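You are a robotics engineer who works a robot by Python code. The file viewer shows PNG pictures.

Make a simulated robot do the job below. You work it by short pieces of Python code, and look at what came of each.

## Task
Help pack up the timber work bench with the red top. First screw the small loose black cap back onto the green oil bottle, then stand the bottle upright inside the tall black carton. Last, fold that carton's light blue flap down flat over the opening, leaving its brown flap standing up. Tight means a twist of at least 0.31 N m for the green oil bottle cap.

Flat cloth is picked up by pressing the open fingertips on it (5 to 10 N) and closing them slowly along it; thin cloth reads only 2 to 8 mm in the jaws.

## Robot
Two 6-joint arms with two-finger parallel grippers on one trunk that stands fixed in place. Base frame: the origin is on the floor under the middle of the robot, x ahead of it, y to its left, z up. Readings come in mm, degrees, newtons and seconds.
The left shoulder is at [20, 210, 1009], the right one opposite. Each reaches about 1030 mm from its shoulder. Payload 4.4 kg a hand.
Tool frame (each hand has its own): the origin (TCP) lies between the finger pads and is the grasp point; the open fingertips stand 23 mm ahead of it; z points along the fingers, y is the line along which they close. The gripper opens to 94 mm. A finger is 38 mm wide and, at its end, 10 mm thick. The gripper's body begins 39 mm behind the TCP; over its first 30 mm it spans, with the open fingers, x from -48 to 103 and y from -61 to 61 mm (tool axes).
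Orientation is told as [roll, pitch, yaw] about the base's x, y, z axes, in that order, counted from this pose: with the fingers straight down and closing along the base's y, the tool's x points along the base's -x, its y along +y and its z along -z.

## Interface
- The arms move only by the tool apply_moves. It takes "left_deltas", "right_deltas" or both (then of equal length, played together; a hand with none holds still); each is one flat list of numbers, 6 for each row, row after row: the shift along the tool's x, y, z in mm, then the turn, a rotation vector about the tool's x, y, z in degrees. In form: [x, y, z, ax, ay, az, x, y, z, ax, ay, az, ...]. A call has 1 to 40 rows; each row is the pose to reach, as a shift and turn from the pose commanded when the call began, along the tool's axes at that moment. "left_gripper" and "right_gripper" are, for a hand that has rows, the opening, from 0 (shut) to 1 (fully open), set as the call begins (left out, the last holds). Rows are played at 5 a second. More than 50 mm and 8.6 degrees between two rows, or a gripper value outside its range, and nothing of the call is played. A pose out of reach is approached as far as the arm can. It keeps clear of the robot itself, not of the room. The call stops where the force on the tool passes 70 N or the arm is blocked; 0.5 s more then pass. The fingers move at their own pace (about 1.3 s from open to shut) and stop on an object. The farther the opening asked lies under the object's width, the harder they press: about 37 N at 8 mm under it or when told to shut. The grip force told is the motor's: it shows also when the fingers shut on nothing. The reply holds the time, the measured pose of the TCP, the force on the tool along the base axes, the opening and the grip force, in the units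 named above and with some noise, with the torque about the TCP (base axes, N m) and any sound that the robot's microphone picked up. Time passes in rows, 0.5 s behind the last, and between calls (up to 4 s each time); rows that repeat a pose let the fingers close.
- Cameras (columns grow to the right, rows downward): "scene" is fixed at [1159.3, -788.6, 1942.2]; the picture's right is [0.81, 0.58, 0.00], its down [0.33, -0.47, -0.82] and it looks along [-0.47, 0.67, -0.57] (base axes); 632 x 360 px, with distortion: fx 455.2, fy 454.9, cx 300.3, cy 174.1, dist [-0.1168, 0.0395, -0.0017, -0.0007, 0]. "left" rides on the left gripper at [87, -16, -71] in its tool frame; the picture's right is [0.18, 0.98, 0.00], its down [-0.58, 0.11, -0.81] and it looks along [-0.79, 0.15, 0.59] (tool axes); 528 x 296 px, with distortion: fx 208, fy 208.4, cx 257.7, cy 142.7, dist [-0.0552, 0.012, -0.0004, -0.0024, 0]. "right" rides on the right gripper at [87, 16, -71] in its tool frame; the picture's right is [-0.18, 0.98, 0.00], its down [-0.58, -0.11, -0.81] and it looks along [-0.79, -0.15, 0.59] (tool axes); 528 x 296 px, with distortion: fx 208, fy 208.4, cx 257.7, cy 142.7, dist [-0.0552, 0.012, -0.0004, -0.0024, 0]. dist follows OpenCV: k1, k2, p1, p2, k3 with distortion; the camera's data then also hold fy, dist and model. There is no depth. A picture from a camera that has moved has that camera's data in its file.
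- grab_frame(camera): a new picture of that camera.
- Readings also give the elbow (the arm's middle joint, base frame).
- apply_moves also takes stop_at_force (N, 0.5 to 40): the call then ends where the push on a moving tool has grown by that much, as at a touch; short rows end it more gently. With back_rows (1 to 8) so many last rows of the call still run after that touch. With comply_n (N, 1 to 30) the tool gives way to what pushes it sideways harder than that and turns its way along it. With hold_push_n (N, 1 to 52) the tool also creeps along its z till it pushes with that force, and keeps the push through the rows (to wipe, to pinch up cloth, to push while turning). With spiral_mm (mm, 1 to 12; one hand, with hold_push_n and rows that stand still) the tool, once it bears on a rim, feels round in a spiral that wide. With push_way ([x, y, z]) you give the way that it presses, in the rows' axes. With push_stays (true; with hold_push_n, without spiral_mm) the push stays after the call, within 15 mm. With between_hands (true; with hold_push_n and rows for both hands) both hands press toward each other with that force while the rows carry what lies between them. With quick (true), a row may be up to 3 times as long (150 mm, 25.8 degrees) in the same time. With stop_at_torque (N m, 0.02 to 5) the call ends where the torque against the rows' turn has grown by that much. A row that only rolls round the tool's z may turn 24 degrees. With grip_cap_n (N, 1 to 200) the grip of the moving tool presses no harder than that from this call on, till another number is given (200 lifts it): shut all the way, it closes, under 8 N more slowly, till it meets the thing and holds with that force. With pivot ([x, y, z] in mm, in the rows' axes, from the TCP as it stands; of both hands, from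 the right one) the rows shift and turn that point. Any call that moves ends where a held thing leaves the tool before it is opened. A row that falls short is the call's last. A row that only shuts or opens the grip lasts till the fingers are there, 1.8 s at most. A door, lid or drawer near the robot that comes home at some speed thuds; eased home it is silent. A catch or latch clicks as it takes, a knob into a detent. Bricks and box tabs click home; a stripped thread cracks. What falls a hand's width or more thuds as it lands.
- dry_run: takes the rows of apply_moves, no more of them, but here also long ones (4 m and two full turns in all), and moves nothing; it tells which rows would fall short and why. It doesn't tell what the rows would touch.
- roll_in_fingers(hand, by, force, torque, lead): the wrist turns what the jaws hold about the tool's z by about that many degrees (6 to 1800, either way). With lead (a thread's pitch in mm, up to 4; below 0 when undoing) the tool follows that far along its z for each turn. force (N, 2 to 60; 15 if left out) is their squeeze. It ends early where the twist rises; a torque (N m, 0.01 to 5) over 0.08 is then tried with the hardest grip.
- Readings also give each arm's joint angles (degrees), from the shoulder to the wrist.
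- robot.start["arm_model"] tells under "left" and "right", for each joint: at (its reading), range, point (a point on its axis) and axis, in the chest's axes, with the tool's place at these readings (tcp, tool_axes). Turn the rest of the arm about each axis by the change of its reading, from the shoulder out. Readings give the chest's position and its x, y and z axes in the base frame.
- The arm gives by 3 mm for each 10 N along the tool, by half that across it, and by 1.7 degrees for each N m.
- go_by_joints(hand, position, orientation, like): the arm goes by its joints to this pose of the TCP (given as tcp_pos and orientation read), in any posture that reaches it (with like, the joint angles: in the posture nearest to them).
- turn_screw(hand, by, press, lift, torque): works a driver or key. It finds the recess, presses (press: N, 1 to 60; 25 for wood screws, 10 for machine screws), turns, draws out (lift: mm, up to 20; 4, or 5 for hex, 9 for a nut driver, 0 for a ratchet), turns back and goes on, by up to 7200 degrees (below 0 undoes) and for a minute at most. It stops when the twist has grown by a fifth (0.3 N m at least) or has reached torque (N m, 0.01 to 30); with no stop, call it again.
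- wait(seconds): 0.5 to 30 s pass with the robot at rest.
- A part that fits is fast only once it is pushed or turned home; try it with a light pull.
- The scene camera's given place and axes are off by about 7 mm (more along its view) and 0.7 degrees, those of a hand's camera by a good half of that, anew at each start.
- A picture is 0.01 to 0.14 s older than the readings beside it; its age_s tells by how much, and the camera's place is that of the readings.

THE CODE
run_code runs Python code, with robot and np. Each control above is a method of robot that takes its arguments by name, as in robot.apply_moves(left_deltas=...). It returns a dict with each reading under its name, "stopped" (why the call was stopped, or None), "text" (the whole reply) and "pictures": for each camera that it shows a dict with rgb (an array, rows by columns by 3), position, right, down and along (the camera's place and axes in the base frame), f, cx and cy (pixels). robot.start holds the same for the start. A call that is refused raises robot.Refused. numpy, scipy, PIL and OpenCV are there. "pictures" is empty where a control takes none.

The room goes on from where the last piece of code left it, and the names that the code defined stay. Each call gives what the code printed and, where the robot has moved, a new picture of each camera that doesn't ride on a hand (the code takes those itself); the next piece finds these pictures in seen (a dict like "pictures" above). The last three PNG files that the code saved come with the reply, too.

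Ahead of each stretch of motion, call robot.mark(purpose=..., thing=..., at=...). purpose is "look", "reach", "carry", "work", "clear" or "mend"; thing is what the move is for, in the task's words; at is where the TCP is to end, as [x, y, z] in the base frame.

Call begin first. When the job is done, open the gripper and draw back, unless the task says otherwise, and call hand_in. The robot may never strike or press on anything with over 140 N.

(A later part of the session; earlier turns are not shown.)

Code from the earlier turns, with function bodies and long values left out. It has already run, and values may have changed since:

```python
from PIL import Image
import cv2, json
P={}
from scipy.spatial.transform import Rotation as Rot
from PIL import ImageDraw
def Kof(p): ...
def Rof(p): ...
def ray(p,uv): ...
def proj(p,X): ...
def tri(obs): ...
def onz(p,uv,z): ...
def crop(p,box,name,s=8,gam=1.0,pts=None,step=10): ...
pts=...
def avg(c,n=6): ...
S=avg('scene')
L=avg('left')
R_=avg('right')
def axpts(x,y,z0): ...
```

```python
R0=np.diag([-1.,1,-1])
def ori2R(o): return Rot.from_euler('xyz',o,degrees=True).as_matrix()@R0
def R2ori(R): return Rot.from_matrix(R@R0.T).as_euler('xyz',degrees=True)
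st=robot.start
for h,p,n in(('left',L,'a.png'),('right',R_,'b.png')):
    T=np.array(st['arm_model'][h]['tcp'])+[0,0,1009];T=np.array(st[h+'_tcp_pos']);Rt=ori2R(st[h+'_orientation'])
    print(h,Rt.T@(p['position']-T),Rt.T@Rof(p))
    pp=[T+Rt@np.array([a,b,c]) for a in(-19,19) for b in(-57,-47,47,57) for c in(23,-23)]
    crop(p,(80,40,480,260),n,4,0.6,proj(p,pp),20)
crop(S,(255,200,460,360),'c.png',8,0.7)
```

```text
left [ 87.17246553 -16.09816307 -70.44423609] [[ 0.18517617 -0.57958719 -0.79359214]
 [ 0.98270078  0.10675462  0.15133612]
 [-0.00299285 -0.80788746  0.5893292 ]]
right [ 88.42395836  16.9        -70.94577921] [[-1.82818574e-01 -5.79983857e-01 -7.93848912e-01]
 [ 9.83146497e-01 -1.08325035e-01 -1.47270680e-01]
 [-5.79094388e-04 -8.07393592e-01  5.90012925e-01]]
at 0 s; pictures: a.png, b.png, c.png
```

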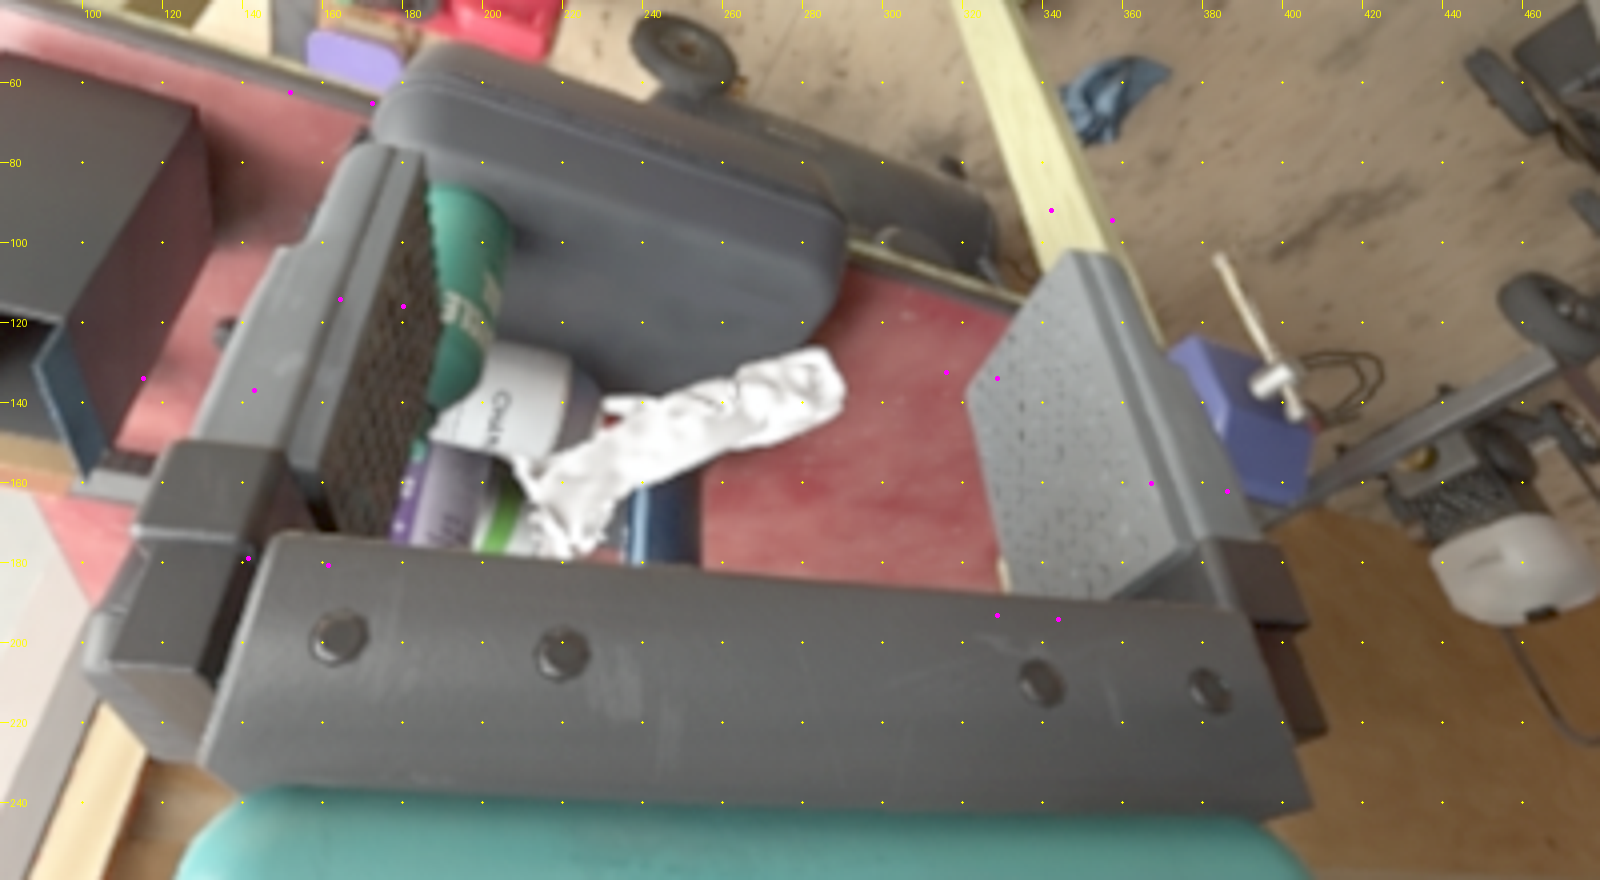

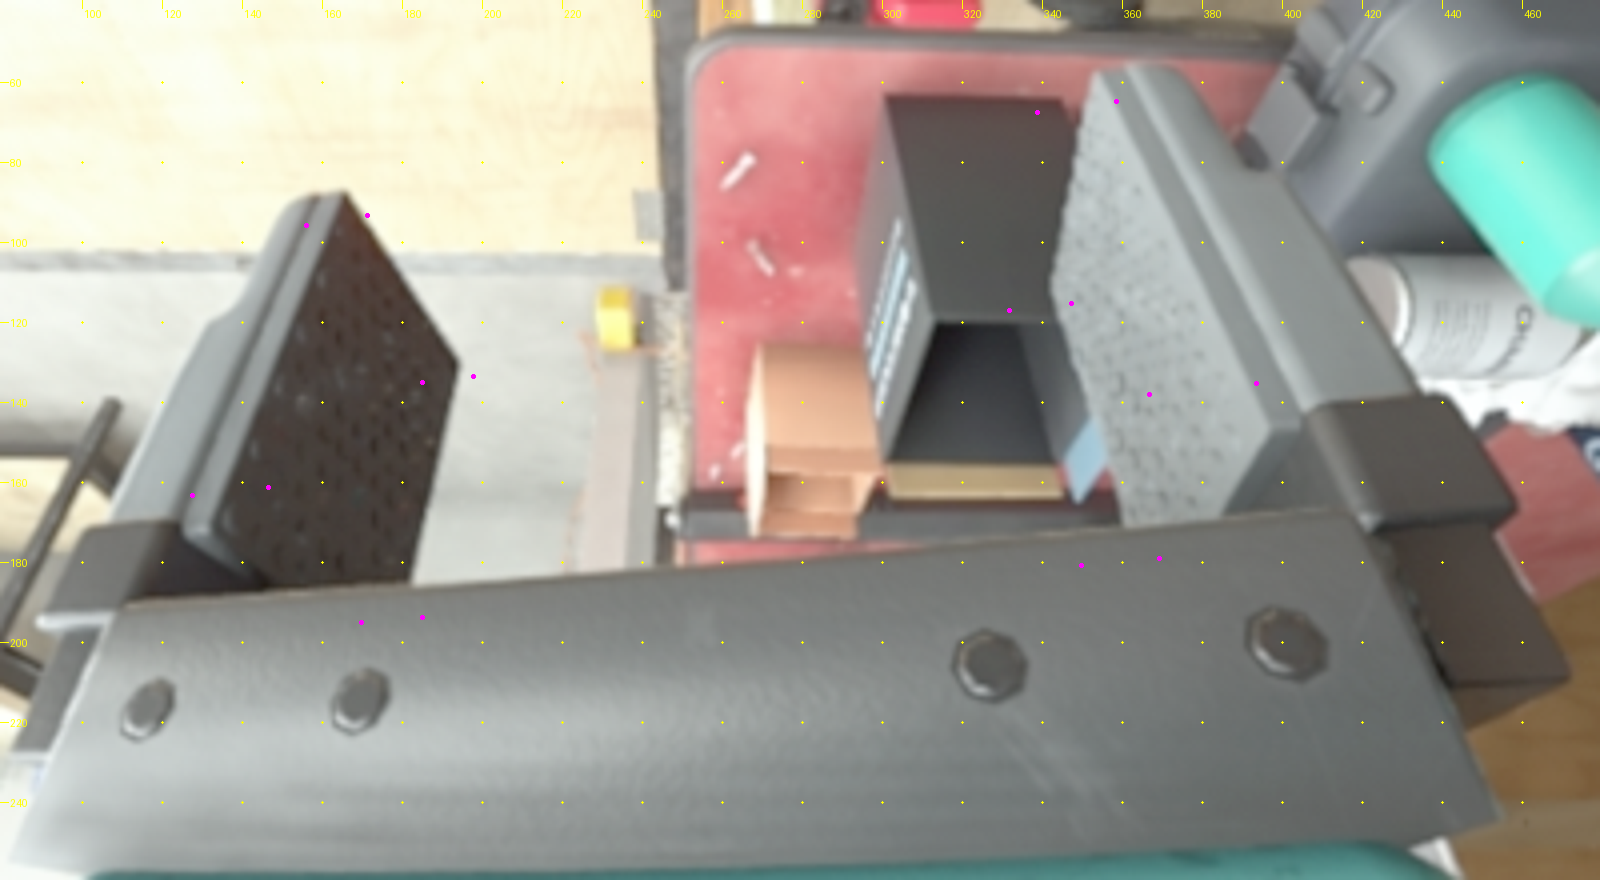

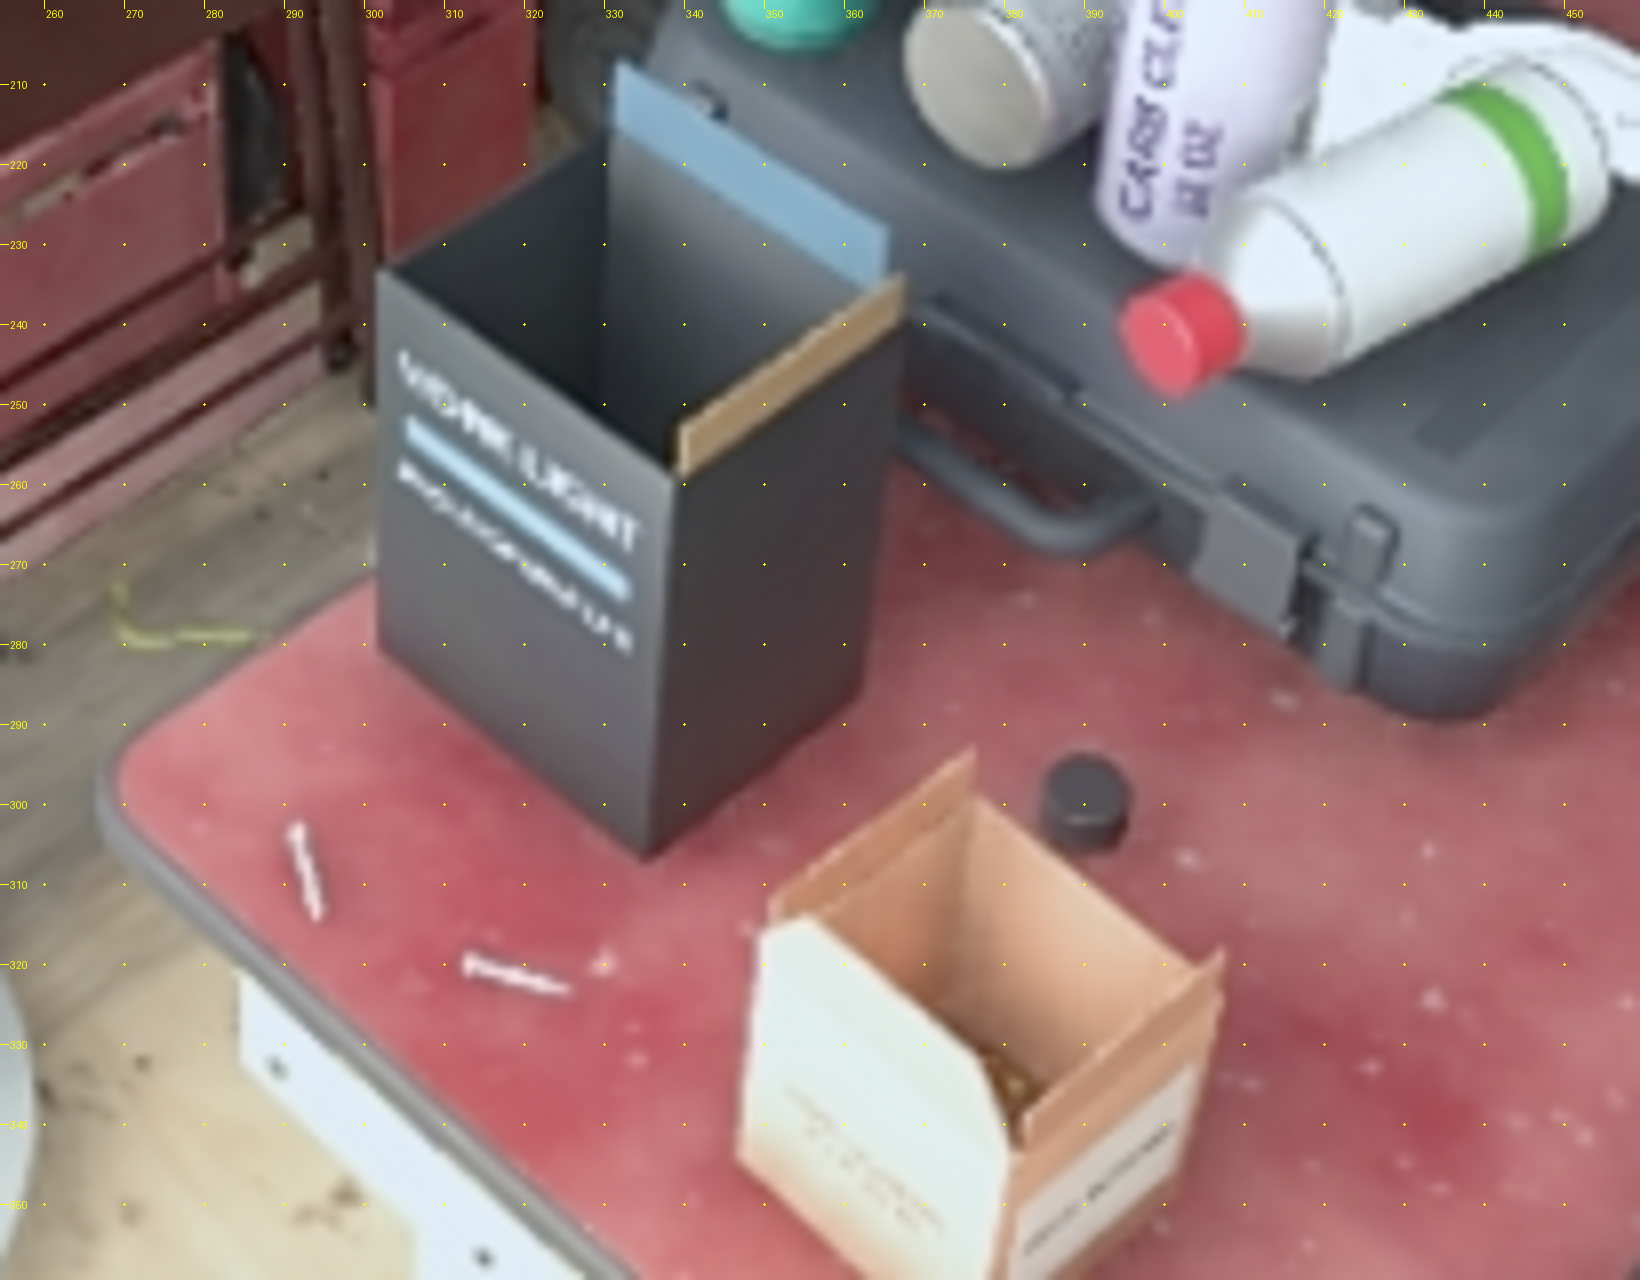

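```python
from scipy.optimize import least_squares
CAM0={'left':(np.array([87.3,-16,-70.7]),None),'right':(np.array([87.3,16,-70.7]),None)}
def orth(M):
    u,s,vt=np.linalg.svd(M); return u@vt
RC={'left':orth(np.array([[.1835,.983,0],[-.5805,.1083,-.807],[-.7933,.1481,.5905]]).T),
    'right':orth(np.array([[-.1835,.983,0],[-.5805,-.1083,-.807],[-.7933,-.1481,.5905]]).T)}
TC={h:CAM0[h][0] for h in CAM0}
COR={c:np.zeros(6) for c in('scene','left','right')}
def fix(p,c,cor=None):
    cor=COR[c] if cor is None else cor
    q=dict(p);R=Rof(p)
    q['position']=np.array(p['position'])+R@cor[:3]
    R=R@Rot.from_rotvec(np.radians(cor[3:])).as_matrix()
    q['right'],q['down'],q['along']=R.T
    return q
def toolcam(h):
    q=dict(L);q['position']=TC[h];q['right'],q['down'],q['along']=RC[h].T;return q
def carton(c):
    cx,cy,yaw,a,b,z0,z1=c[:7]
    u=np.array([np.cos(np.radians(yaw)),np.sin(np.radians(yaw)),0]);v=np.array([-u[1],u[0],0])
    f=lambda i,j,z:np.array([cx,cy,z])+i*a/2*u+j*b/2*v
    return {'tA':f(-1,-1,z1),'tB':f(1,-1,z1),'tC':f(1,1,z1),'tD':f(-1,1,z1),'bA':f(-1,-1,z0),'bB':f(1,-1,z0),'bC':f(1,1,z0),'bD':f(-1,1,z0)}
IM={'S':(S,'scene'),'L':(L,'left'),'R':(R_,'right')}
OBS={
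'tA':[('S',(301.6,233.4)),('L',(31.2,104.7)),('R',(312.5,118.8))],
'tB':[('S',(339,259.2)),('L',(55.7,142.7)),('R',(300,155.5))],
'tD':[('S',(331,215.3)),('L',(96,119.5))],
'bA':[('S',(301.7,281)),('L',(80,52)),('R',(300.3,63.2))],
'bD':[('L',(129,66.3)),('R',(344.5,64.3))],
'bC':[('S',(362.3,285.7)),('L',(133,99))],
'bB':[('S',(335.3,307.3))],
'f0':[('S',(331.6,207)),('L',(88,130.5))],
'f1':[('S',(365.5,228)),('L',(101,160)),('R',(349,165.3))],
'br0':[('S',(339.5,253.2)),('L',(53.3,150)),('R',(302,163.8))],
'br1':[('S',(367.5,233.5)),('R',(345,164))],
'neck':[('S',(357.7,160.8)),('R',(506,128))],
'sc1':[('S',(291.6,303.3)),('L',(47.3,58.5)),('R',(266.5,79.2))],
'sc1t':[('S',(294.3,314.2)),('R',(260.3,86))],
'sc2':[('S',(313.2,320)),('R',(267.3,101))],
'sc2t':[('S',(325.2,323.3)),('R',(272.6,107.7))],
'spot':[('S',(329.8,320)),('R',(278.3,107.3))],
'sb0':[('S',(346.6,344.2)),('R',(269,125.5))],
'sb1':[('S',(407.6,318)),('R',(293.3,174))],
'sb2':[('S',(382.6,339)),('R',(269,173.5))],
}
TL=np.array([484,216.2,1392.7]);TR=np.array([493,-195.8,1393.3])
KN=[('S',TL+[-19,-57,-23],(299,104.3)),('S',TL+[19,-57,-23],(310,107.6)),('S',TL+[-19,47,-23],(319.6,91.8)),('S',TL+[19,47,-23],(330.3,94.7)),
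('S',TR+[-19,-57,-23],(194.5,172)),('S',TR+[19,-57,-23],(206.5,177.7)),('S',TR+[-19,47,-23],(227,152)),('S',TR+[19,47,-23],(238.8,157.6))]
TIP={'left':[(185,78.3),(189.7,125),(347.3,102),(321.3,137.5),(164.3,198.5),(220,202.8),(339.8,210.3),(382,212.2)],
'right':[(166,87.3),(194.5,130.5),(352.8,57.8),(342,111),(116.5,216.7),(169.3,214.5),(327,205.8),(401.3,200.5)]}
ZT={'spot':0,'sb0':0,'sc1':4,'sc2':4,'sc1t':2,'sc2t':2}
EXTRA=[]
def BA(show=True):
    ck=carton([0]*7).keys()
    free=[k for k in OBS if k not in ck]
    X0=[tri([(IM[i][0],uv) for i,uv in OBS[k]])[0] for k in free]
    hims=[i for i in IM if IM[i][1]!='scene']
    x0=np.r_[np.zeros(18),[765,-97,-11,120,97,1040,1210],[19,23,20,40,20,-45],np.ravel(X0),np.zeros(6*len(hims))]
    n=31+3*len(free)
    def res(x,det=False):
        cor={'scene':x[:6],'left':x[6:12],'right':x[12:18]}
        cams={i:fix(p,c,cor[c]+(x[n+6*hims.index(i):][:6] if i in hims else 0)) for i,(p,c) in IM.items()}
        Pt=carton(x[18:25]);Pt.update({k:x[31+3*j:34+3*j] for j,k in enumerate(free)})
        r=[x[:6]/[5,5,8,.5,.5,.5],x[6:12]/[2.5,2.5,3.5,.3,.3,.3],x[12:18]/[2.5,2.5,3.5,.3,.3,.3],(x[25:27]-[19,23])/.7,x[n:]/np.tile([.4,.4,.4,.06,.06,.06],len(hims))]
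        for k,ob in OBS.items():
            for i,uv in ob:
                e=proj(cams[i],Pt[k])[0]-uv; r.append(e/.5)
                if det and np.abs(e).max()>1: print('  res',k,i,e.round(1))
        for i,X,uv in KN: r.append((proj(cams[i],X)[0]-uv)/.7)
        w,t,xb,y1,y2,zb=x[25:31]
        tp=[[w,-47,t],[-w,-47,t],[w,47,t],[-w,47,t],[xb,-y1,zb],[xb,-y2,zb],[xb,y2,zb],[xb,y1,zb]]
        for h in TIP:
            e=proj(fix(toolcam(h),h,cor[h]),tp)-TIP[h]; r.append(e.ravel()/1.)
            if det: print(h,np.abs(e).max().round(1))
        r.append(np.array([Pt[k][2]-x[23]-d for k,d in ZT.items()])/1.5)
        for f in EXTRA: r.append(np.atleast_1d(f(x,Pt)))
        if det: return cor,Pt
        return np.concatenate(r)
    s=least_squares(res,x0,loss='soft_l1',f_scale=2,x_scale='jac')
    cor,Pt=res(s.x,True);COR.update(cor)
    if show:
        for c in cor: print(c,cor[c].round(2))
        print('carton',s.x[18:25].round(1),'tool',s.x[25:31].round(1))
        for k in Pt: print(k,Pt[k].round(1))
    return Pt,s.x[18:25]
PT,CT=BA()
```

```text
res bC L [0.3 2.3]
left 2.5
right 1.6
scene [-4.08  0.02  4.1   0.3  -0.43  0.1 ]
left [-3.65 -3.83 -5.47 -0.06 -0.39  0.07]
right [-0.4   0.26 11.22 -0.16 -0.3  -0.06]
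carton [ 754.6 -103.1  -11.5  116.6   98.2 1052.4 1216.4] tool [ 18.3  22.6  25.7  38.8  21.3 -46.9]
tA [ 687.7 -139.6 1216.4]
tB [ 802.  -162.8 1216.4]
tC [ 821.5  -66.6 1216.4]
tD [ 707.3  -43.4 1216.4]
bA [ 687.7 -139.6 1052.4]
bB [ 802.  -162.8 1052.4]
bC [ 821.5  -66.6 1052.4]
bD [ 707.3  -43.4 1052.4]
f0 [ 707.3  -44.4 1242.8]
f1 [ 813.1  -65.1 1243.3]
br0 [ 803.8 -160.4 1234.4]
br1 [ 822.6  -70.1 1235.5]
neck [ 682.9  121.7 1279.8]
sc1 [ 712.7 -217.9 1057.4]
sc1t [ 733.3 -237.1 1053. ]
sc2 [ 781.3 -227.2 1055.8]
sc2t [ 809.  -217.3 1053.9]
spot [ 812.  -202.1 1052.1]
sb0 [ 879.8 -237.2 1052.7]
sb1 [ 985.8 -180.8 1165. ]
sb2 [ 967.1 -254.6 1164.5]
at 0 s; pictures: none, as the robot has not moved
```

```python
OBS['bC']=[('S',(362.3,285.7))]
PT,CT=BA(False);print(COR,CT)
Sf,Lf,Rf=fix(S,'scene'),fix(L,'left'),fix(R_,'right')
zt=CT[5]
for h in (12,16,20): print('cap',onz(Sf,(390.3,298),zt+h))
print('cap tri',tri([(Sf,(390.2,299.5)),(Lf,(137.5,123))]))
def circ(c,r,n=24): return [np.array(c)+r*np.array([np.cos(a),np.sin(a),0]) for a in np.linspace(0,2*np.pi,n,endpoint=False)]
nk=PT['neck'];print(nk)
print('bottle base',tri([(Sf,(354.5,198.5)),(Rf,(455,73))]))
print('lying can end',tri([(Sf,(376.5,209.5)),(Rf,(422,117))]))
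print('case lug',tri([(Sf,(342.5,212)),(Rf,(424,61))]))
for uv in[(435,289),(424,286),(397,267.5),(445,284),(483,244)]: print('case foot',onz(Sf,uv,zt+5))
for uv in[(388,267),(368,255),(397,263)]: print('handle',onz(Sf,uv,zt+20),onz(Sf,uv,zt+35))
for uv in[(376,293),(350.6,312),(407.6,318),(382.6,339)]: print('small box',onz(Sf,uv,1165))
bp=circ(nk,12)+circ(nk-[0,0,20],12)+circ(nk-[0,0,48],29)+circ(nk-[0,0,138],29)
cp=onz(Sf,(390.3,298),zt+16)
crop(Sf,(335,150,385,215),'a.png',14,0.7,proj(Sf,bp))
crop(Rf,(420,45,528,145),'b.png',9,0.7,proj(Rf,bp))
crop(Sf,(375,285,405,315),'c.png',24,0.7,proj(Sf,circ(cp,14)+circ(cp-[0,0,16],14)),5)
```

```text
res f1 L [0.1 1.1]
left 2.5
right 1.6
{'scene': array([-4.24973047,  0.32871417,  4.36128739,  0.31907575, -0.42166191,
        0.09842267]), 'left': array([-3.61934313, -3.63640205, -5.39184141,  0.04678064, -0.39499794,
        0.03294677]), 'right': array([-0.43755005,  0.28219345, 11.23379028, -0.1560782 , -0.29132841,
       -0.06011655])} [ 754.70530175 -103.05466869  -11.46099611  117.27906803   98.38207733
 1052.80022907 1216.31871242]
cap [ 902.8  -70.7 1064.8]
cap [ 903.9  -74.  1068.8]
cap [ 905.1  -77.2 1072.8]
cap tri (array([ 902.6,  -73.3, 1060.7]), [1.7, 1.7])
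[ 682.87492215  121.68023913 1279.79138689]
bottle base (array([ 682.8,  120.7, 1153.9]), [0.0, 0.0])
lying can end (array([ 767.6,   89.3, 1175.4]), [0.8, 0.8])
case lug (array([ 670.5,   77. , 1126.7]), [1.4, 1.4])
case foot [ 981.3   25.2 1057.8]
case foot [ 954.    18.7 1057.8]
case foot [ 868.3   38.  1057.8]
case foot [ 996.2   55.4 1057.8]
case foot [1031.1  258.7 1057.8]
handle [ 853.    12.2 1072.8] [ 858.2   -1.6 1087.8]
handle [ 788.7   21.1 1072.8] [ 795.     7.1 1087.8]
handle [ 866.    38.7 1072.8] [ 871.    24.4 1087.8]
small box [ 899.2 -158.1 1165. ]
small box [ 880.1 -234.4 1165. ]
small box [ 985.8 -180.4 1165. ]
small box [ 966.9 -255.7 1165. ]
at 0 s; pictures: a.png, b.png, c.png
```

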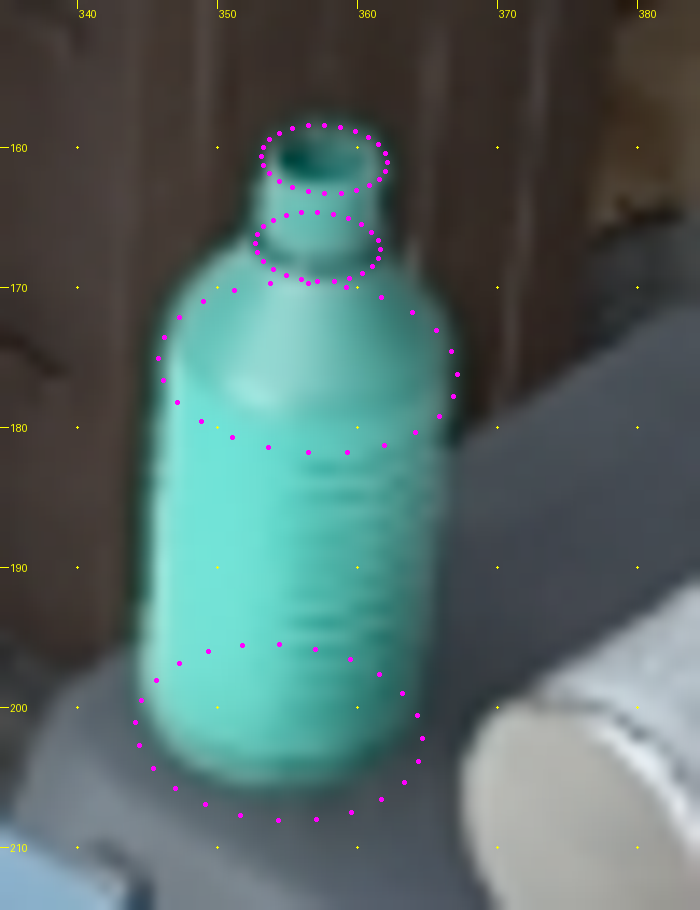

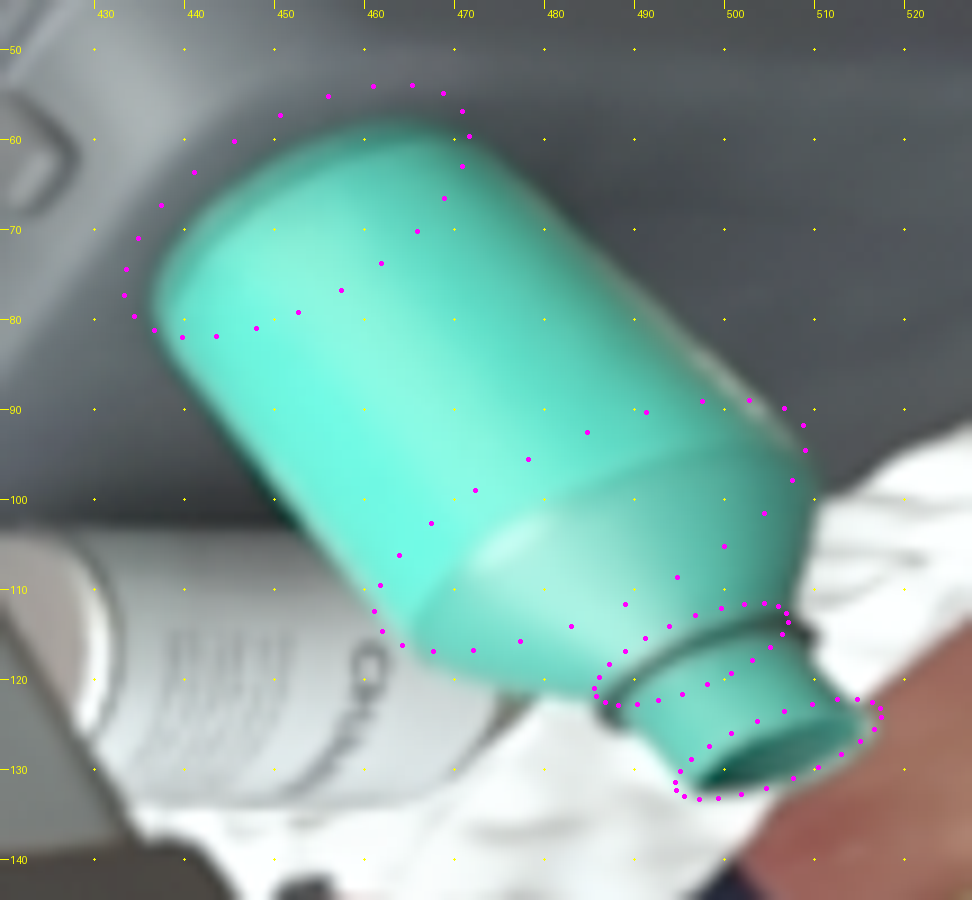

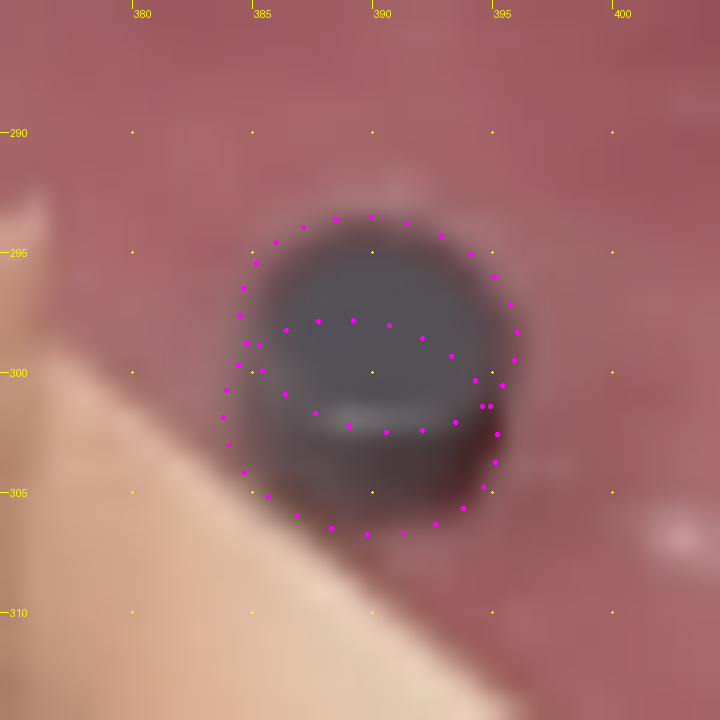

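```python
AM=st['arm_model'];CH=np.array([0,0,1009.])
JI=[0,1,3,4,5,6]
def rod(a,t):
    K=np.array([[0,-a[2],a[1]],[a[2],0,-a[0]],[-a[1],a[0],0]]);return np.eye(3)+np.sin(t)*K+(1-np.cos(t))*K@K
MD={}
for h in AM:
    m=AM[h];ax=np.array(m['axis'])[JI];ax/=np.linalg.norm(ax,axis=1)[:,None]
    pt=np.array(m['point'])[JI]+CH
    W0=pt[3]+ax[3]*((pt[4]-pt[3])@ax[3])
    MD[h]=dict(ax=ax,pt=pt,at=np.array(m['at'])[JI],rng=np.array(m['range'])[JI],tcp=np.array(m['tcp'])+CH,R=orth(np.array(m['tool_axes']).T),W0=W0)
def fkall(h,q):
    m=MD[h];R=np.eye(3);t=np.zeros(3);out=[]
    for i in range(6):
        Ri=rod(m['ax'][i],np.radians(q[i]-m['at'][i]));ti=m['pt'][i]-Ri@m['pt'][i]
        t=R@ti+t;R=R@Ri;out.append((R,t))
    return out
def fk(h,q):
    R,t=fkall(h,q)[-1];return R@MD[h]['tcp']+t,R@MD[h]['R']
def ik(h,p,R,q0,it=60):
    m=MD[h];q=np.array(q0,float)
    for k in range(it):
        T=fkall(h,q);pc=T[-1][0]@m['tcp']+T[-1][1];Rc=T[-1][0]@m['R']
        e=np.r_[p-pc,200*Rot.from_matrix(R@Rc.T).as_rotvec()]
        if np.linalg.norm(e)<.05: break
        J=np.zeros((6,6))
        for i in range(6):
            a=T[i][0]@m['ax'][i];o=T[i][0]@m['pt'][i]+T[i][1]
            J[:3,i]=np.cross(a,pc-o);J[3:,i]=200*a
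        dq=np.degrees(J.T@np.linalg.solve(J@J.T+9*np.eye(6),e))
        dq*=min(1,20/np.abs(dq).max());q=np.clip(q+dq,m['rng'][:,0],m['rng'][:,1])
    return q,np.linalg.norm(e)
def cyl(a,b,r,sp=9):
    a=np.array(a,float);b=np.array(b,float);d=b-a;l=np.linalg.norm(d);d/=l
    u=np.cross(d,[.3,.5,.8]);u/=np.linalg.norm(u);v=np.cross(d,u);o=[]
    ring=lambda c,r:[c+r*(np.cos(t)*u+np.sin(t)*v) for t in np.linspace(0,2*np.pi,max(1,int(2*np.pi*r/sp)),endpoint=False)]
    for s in np.linspace(0,l,int(l/sp)+2): o+=ring(a+d*s,r)
    for rr in np.arange(0,r-3,sp): o+=ring(a,rr)+ring(b,rr)
    return np.array(o)
def boxp(lo,hi,sp=8):
    g=[np.linspace(l,h,int((h-l)/sp)+2) for l,h in zip(lo,hi)]
    G=np.stack(np.meshgrid(*g,indexing='ij'),-1).reshape(-1,3)
    return G[(np.isclose(G,lo)|np.isclose(G,hi)).any(1)]
GE={}
for h in MD:
    m=MD[h];pt,ax=m['pt'],m['ax'];W0=m['W0'];W1=pt[4];n=(W1-W0)/np.linalg.norm(W1-W0);f=(W0-pt[3])/np.linalg.norm(W0-pt[3])
    GE[h]=[(1,'upper',cyl(pt[1],pt[2],45,16)),(2,'elbow',cyl(pt[2]-65*ax[2],pt[2]+65*ax[2],55,16)),(2,'fore0',cyl(pt[3]-90*f,pt[3]+45*f,48,14)),
           (3,'fore',cyl(pt[3],W0,31)),(3,'w0',np.r_[cyl(W0-42*n,W0+35*n,42),cyl(W0-55*f,W0,37)]),(4,'w1',cyl(W1-35*n,W1+42*n,42))]
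from functools import lru_cache
@lru_cache(None)
def toolpts(h,w):
    c=TC[h];s=w/2
    return [('neck',cyl([0,0,-177],[0,0,-85],36)),('body',np.r_[boxp([-27,-51,-88],[27,51,-39]),boxp([-48,-17,-85],[-27,17,-45])]),
      ('cam',np.r_[boxp(c-[14,14,25],c+[20,14,10]),cyl(c+[0,0,-10],[30,0,-95],4)]),
      ('fing',np.r_[boxp([-19,s,-39],[19,s+14,0]),boxp([-19,-s-14,-39],[19,-s,0])]),('tip',np.r_[boxp([-19,s,0],[19,s+10,23]),boxp([-19,-s-10,0],[19,-s,23])])]
def armpts(h,q,w=94):
    T=fkall(h,q);p,R=fk(h,q)
    return [(n,X@T[j][0].T+T[j][1]) for j,n,X in GE[h]]+[(n,X@R.T+p) for n,X in toolpts(h,w)]
def sdbox(X,c,yaw,hs,r=0):
    Y=np.abs((X-c)@rod([0,0,1],np.radians(yaw)))-(np.array(hs)-r)
    return np.linalg.norm(np.maximum(Y,0),axis=1)+np.minimum(Y.max(1),0)-r
def sdcyl(X,a,b,r):
    a=np.array(a,float);b=np.array(b,float);d=b-a;l=np.linalg.norm(d);d/=l;Y=X-(a+b)/2;t=Y@d
    Q=np.c_[np.linalg.norm(Y-np.outer(t,d),axis=1)-r,np.abs(t)-l/2]
    return np.linalg.norm(np.maximum(Q,0),axis=1)+np.minimum(Q.max(1),0)
print('carb base',onz(Sf,(404.5,224),1150),'red cap',onz(Sf,(399,242.5),1177),'white end',onz(Sf,(446,217),1177),'grease',onz(Sf,(430,197),1150))
for z in(1330,1345,1360):print('carb top',onz(Sf,(414.5,160),z))
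print('case corners',onz(Sf,(440,264),1140),onz(Sf,(337,203),1135),onz(Rf,(425,30),1110),onz(Lf,(175,62),1110),onz(Lf,(285,84),1110))
print('table edge',onz(Rf,(270,48),1052),onz(Rf,(395,50),1052))
allp=np.concatenate([X for h in MD for n,X in armpts(h,MD[h]['at'])])
crop(Sf,(50,5,350,200),'a.png',6,0.7,proj(Sf,allp[::3]))
```

```text
carb base [ 844.8  105.8 1150. ] red cap [ 874.     4.6 1177. ] white end [ 933.5  163.1 1177. ] grease [ 854.6  255.7 1150. ]
carb top [ 832.1  137.6 1330. ]
carb top [ 840.   114.8 1345. ]
carb top [ 848.   92. 1360.]
case corners [ 976.6   31.  1140. ] [ 641.3   95.6 1135. ] [ 619.8   64.3 1110. ] [ 639.7   79.7 1110. ] [ 652.2  299.4 1110. ]
table edge [ 641.3 -199.8 1052. ] [ 689.3   59.2 1052. ]
at 0 s; pictures: a.png
```

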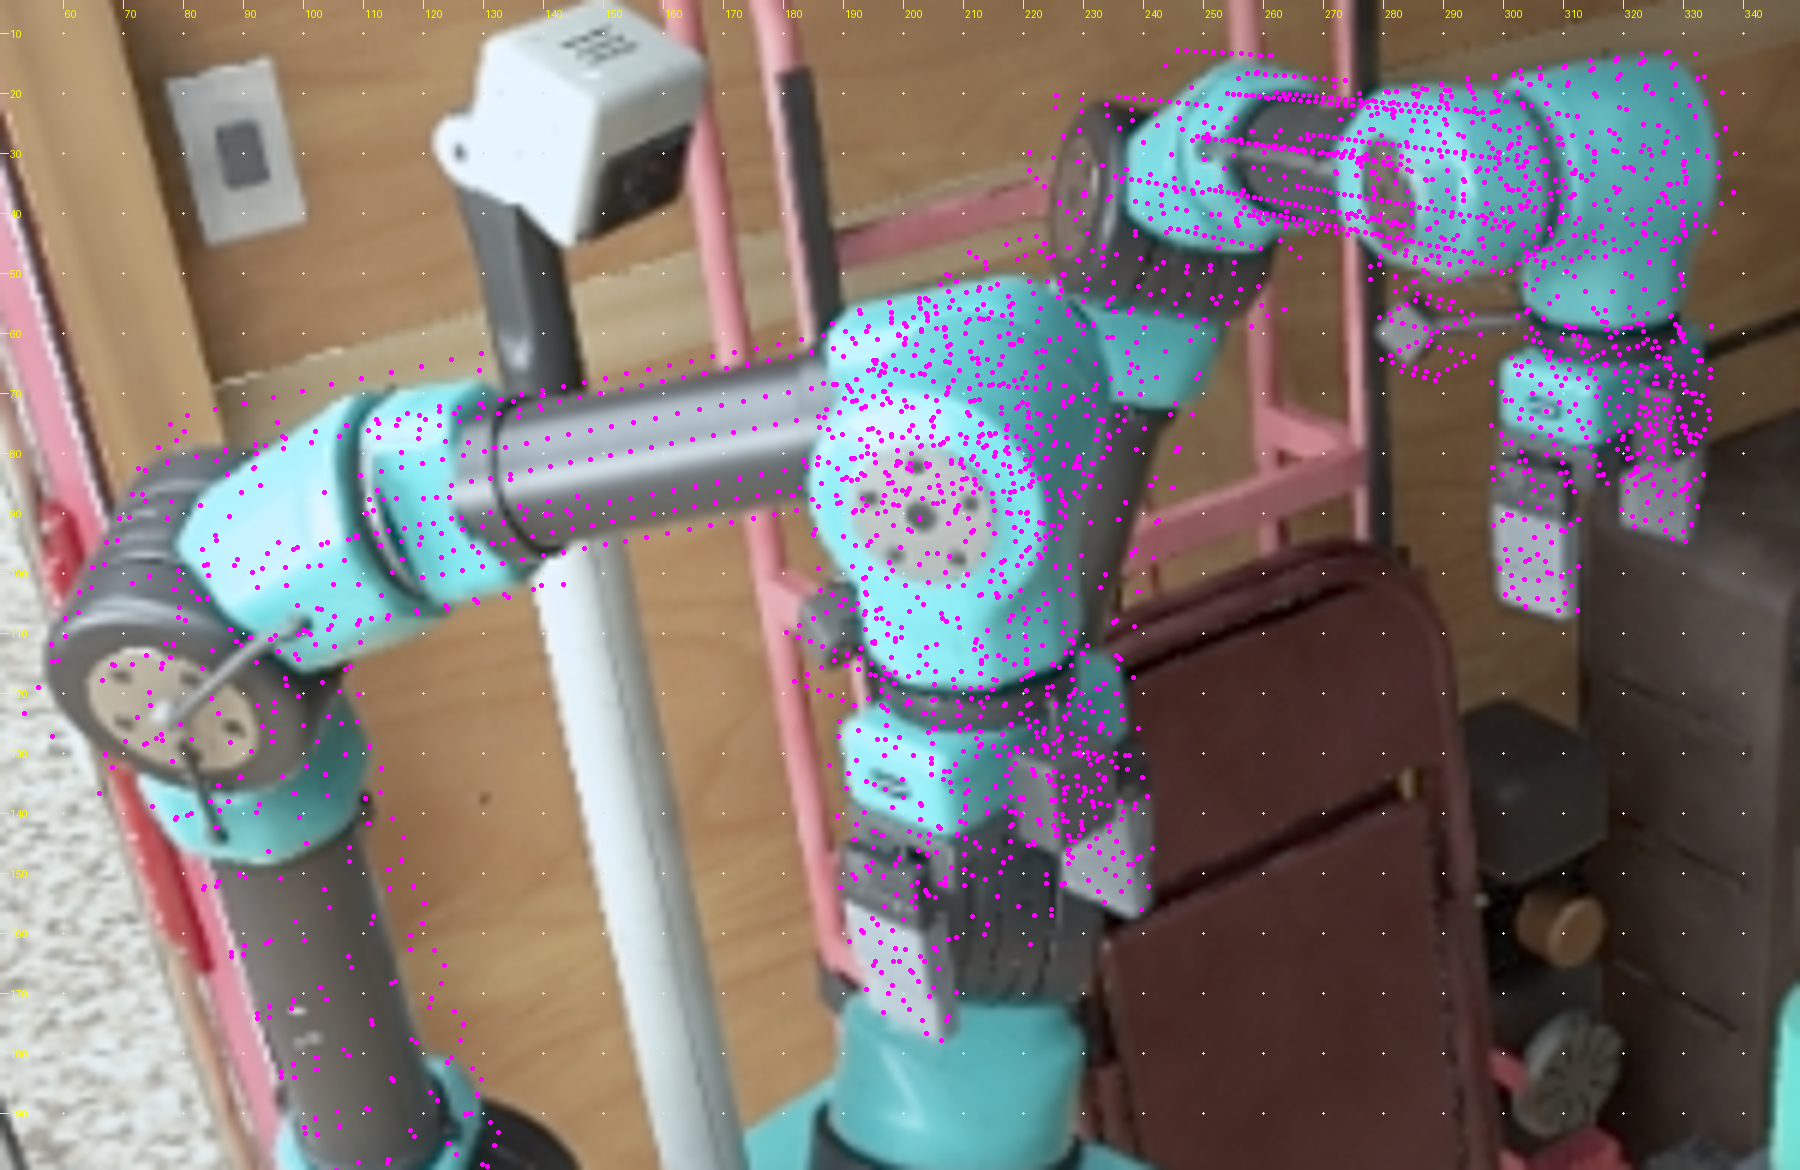

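```python
ZT0=1052.5
OB={}
def setcarton(cx,cy,yaw,z0=ZT0):
    Rz=rod([0,0,1],np.radians(yaw));c=np.array([cx,cy,0.])
    OB['carton']=('b',c+[0,0,z0+82],yaw,[58.7,49.2,82],0)
    OB['blue']=('b',c+Rz@[-2,48.5,z0+177.5],yaw,[55,1,13.5],0)
    OB['brown']=('b',c+Rz@[59.5,0,z0+173],yaw,[1,47,9.5],0)
setcarton(*CT[:3])
yc=-10.5;Rz=rod([0,0,1],np.radians(yc))
cc=np.array([820,47,0])
OB['case']=('b',cc+Rz@[0,137,ZT0+48.5],yc,[183,137,48.5],20)
OB['handle']=('b',cc+Rz@[0,-20,ZT0+33],yc,[60,24,9],5)
OB['table']=('b',np.array([665,-70,0])+Rz@[400,600,ZT0-60],yc,[400,800,60],0)
OB['small']=('b',np.array([933,-207,1109]),-14,[45,40,57],0)
OB['bottle']=('c',[683,121.5,1148],[683,121.5,1245],28.5)
OB['neck']=('c',[683,121.5,1240],[683,121.5,1280],15)
OB['carb']=('c',[844,105,1150],[844,105,1352],34)
OB['lying']=('c',[767.6,89,1176],[790,215,1176],27)
OB['white']=('c',[889,44,1177],[934,165,1177],28)
OB['red']=('c',[874,4.6,1177],[889,44,1177],16)
OB['grease']=('c',[855,256,1150],[855,256,1385],27)
def sd(o,X): return sdbox(X,*o[1:]) if o[0]=='b' else sdcyl(X,*o[1:])
def obpts(o):
    if o[0]=='c': return cyl(*o[1:],14)
    hs=np.array(o[3]);G=boxp(-hs,hs,10);G=G[(np.isclose(np.abs(G),hs)).sum(1)>=2]
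    return G@rod([0,0,1],np.radians(o[2])).T+o[1]
def clear(h,q,w=94,skip=(),top=1):
    A=armpts(h,q,w);X=np.concatenate([x for n,x in A]);ix=np.cumsum([0]+[len(x) for n,x in A])[:-1];o=[]
    for k,ob in OB.items():
        if k in skip: continue
        d=np.minimum.reduceat(sd(ob,X),ix)
        o+=[(round(float(di),1),n,k) for di,(n,x) in zip(d,A) if (n,k) not in skip]
    o.sort();return o[0] if top==1 else o[:top]
allp=np.concatenate([obpts(o) for k,o in OB.items() if k!='table'])
crop(Sf,(260,115,500,360),'a.png',6,0.7,proj(Sf,allp))
def toolR(th,ph,camup=False,roll=0):
    t,p=np.radians([th,ph]);z=np.array([np.sin(t)*np.cos(p),np.sin(t)*np.sin(p),-np.cos(t)]);y=np.array([-np.sin(p),np.cos(p),0])
    if camup:y=-y
    return np.c_[np.cross(y,z),y,z]@rod([0,0,1],np.radians(roll))
CAP=np.array([904,-74,ZT0])
def cappose(th,ph,cu):
    R=toolR(th,ph,cu);t=np.radians(th);f=np.array([np.cos(np.radians(ph)),np.sin(np.radians(ph)),0])
    return CAP-f*(23*np.sin(t)-19*np.cos(t))+[0,0,1.5+23*np.cos(t)+19*np.sin(t)],R
import time;t0=time.time()
for h in MD:
  for flip in(0,1,-1):
    res=[]
    for th in range(20,80,5):
      for ph in range(-80,81,10):
        for cu in(0,1):
            p,R=cappose(th,ph,cu);q0=np.array([-20,60,40,170*flip*.8,-60 if flip else 60,0.]);
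            best=None
            for q6 in(0,150,-150):
                q0[5]=q6;q,e=ik(h,p,R,q0,25)
                if e<.5: best=q;break
            if best is None: continue
            res.append((clear(h,q,45,skip=[('tip','table'),('fing','table')]),th,ph,cu,q.round(0).tolist()))
    res.sort(reverse=True);print(h,flip,len(res),time.time()-t0)
    for r in res[:5]:print('   ',r)
    if time.time()-t0>100:break
```

```text
left 0 135 8.6917245388031
    ((-13.0, 'body', 'carton'), 75, -30, 1, [-19.0, 59.0, 54.0, 70.0, 5.0, 89.0])
    ((-13.8, 'w1', 'carb'), 50, -50, 1, [-21.0, 69.0, 27.0, 10.0, 49.0, 141.0])
    ((-13.8, 'w1', 'carb'), 50, -50, 0, [-21.0, 69.0, 27.0, 10.0, 49.0, -39.0])
    ((-17.0, 'w1', 'case'), 65, -40, 1, [-20.0, 60.0, 50.0, 25.0, 18.0, 131.0])
    ((-19.3, 'w1', 'carb'), 55, -50, 1, [-20.0, 66.0, 34.0, 17.0, 41.0, 135.0])
left 1 85 17.488131761550903
    ((-13.0, 'body', 'carton'), 75, -30, 1, [-19.0, 59.0, 54.0, 70.0, 5.0, 89.0])
    ((-18.2, 'w1', 'carton'), 45, -20, 1, [-16.0, 67.0, 32.0, 162.0, -42.0, -2.0])
    ((-21.5, 'fore', 'bottle'), 50, -20, 1, [-16.0, 64.0, 40.0, 161.0, -32.0, -0.0])
    ((-23.8, 'fore', 'bottle'), 55, -20, 1, [-16.0, 62.0, 46.0, 158.0, -23.0, 2.0])
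    ((-24.7, 'body', 'carton'), 60, -20, 1, [-16.0, 60.0, 51.0, 154.0, -15.0, 6.0])
left -1 103 26.173921823501587
    ((-19.2, 'fore', 'case'), 65, -40, 1, [-16.0, 58.0, 69.0, -92.0, -12.0, -116.0])
    ((-24.7, 'body', 'carton'), 60, -20, 1, [-19.0, 58.0, 70.0, -104.0, 10.0, -93.0])
    ((-26.1, 'body', 'carton'), 65, -20, 1, [-16.0, 58.0, 69.0, -141.0, 8.0, -58.0])
    ((-26.2, 'body', 'carton'), 75, -20, 1, [-22.0, 59.0, 56.0, 63.0, -8.0, 99.0])
    ((-26.4, 'body', 'carton'), 70, -20, 1, [-17.0, 59.0, 54.0, 124.0, -5.0, 37.0])
right 0 208 33.77557611465454
    ((-3.6, 'w1', 'carton'), 35, -30, 1, [-21.0, 70.0, 31.0, -49.0, 67.0, -120.0])
    ((-7.2, 'cam', 'handle'), 35, -30, 0, [-21.0, 70.0, 31.0, -49.0, 67.0, 60.0])
    ((-10.6, 'body', 'small'), 65, 60, 1, [-6.0, 61.0, 35.0, 42.0, 54.0, 104.0])
    ((-10.9, 'body', 'small'), 70, 60, 1, [-5.0, 61.0, 37.0, 49.0, 53.0, 98.0])
    ((-11.0, 'body', 'small'), 75, 60, 1, [-4.0, 60.0, 39.0, 57.0, 53.0, 92.0])
right 1 130 41.704169273376465
    ((-10.6, 'body', 'small'), 65, 60, 1, [-6.0, 61.0, 35.0, 42.0, 54.0, 104.0])
    ((-10.7, 'fore', 'carton'), 55, -40, 1, [-18.0, 68.0, 27.0, 111.0, -66.0, 69.0])
    ((-10.9, 'body', 'small'), 70, 60, 1, [-5.0, 61.0, 37.0, 49.0, 53.0, 98.0])
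    ((-11.0, 'body', 'small'), 75, 60, 1, [-4.0, 60.0, 39.0, 57.0, 53.0, 92.0])
    ((-11.0, 'body', 'small'), 60, 60, 1, [-8.0, 62.0, 33.0, 35.0, 56.0, 110.0])
right -1 136 49.47816348075867
    ((-3.6, 'w1', 'carton'), 35, -30, 1, [-21.0, 70.0, 31.0, -49.0, 67.0, -120.0])
    ((-10.3, 'body', 'small'), 50, 60, 1, [-1.0, 64.0, 38.0, -152.0, -57.0, -74.0])
    ((-10.5, 'body', 'small'), 45, 60, 1, [-2.0, 68.0, 26.0, -159.0, -65.0, -68.0])
    ((-10.5, 'body', 'small'), 45, 60, 0, [-2.0, 68.0, 26.0, -159.0, -65.0, 112.0])
    ((-10.9, 'neck', 'carton'), 60, 50, 1, [-1.0, 55.0, 62.0, -129.0, -34.0, -91.0])
at 0 s; pictures: a.png
```

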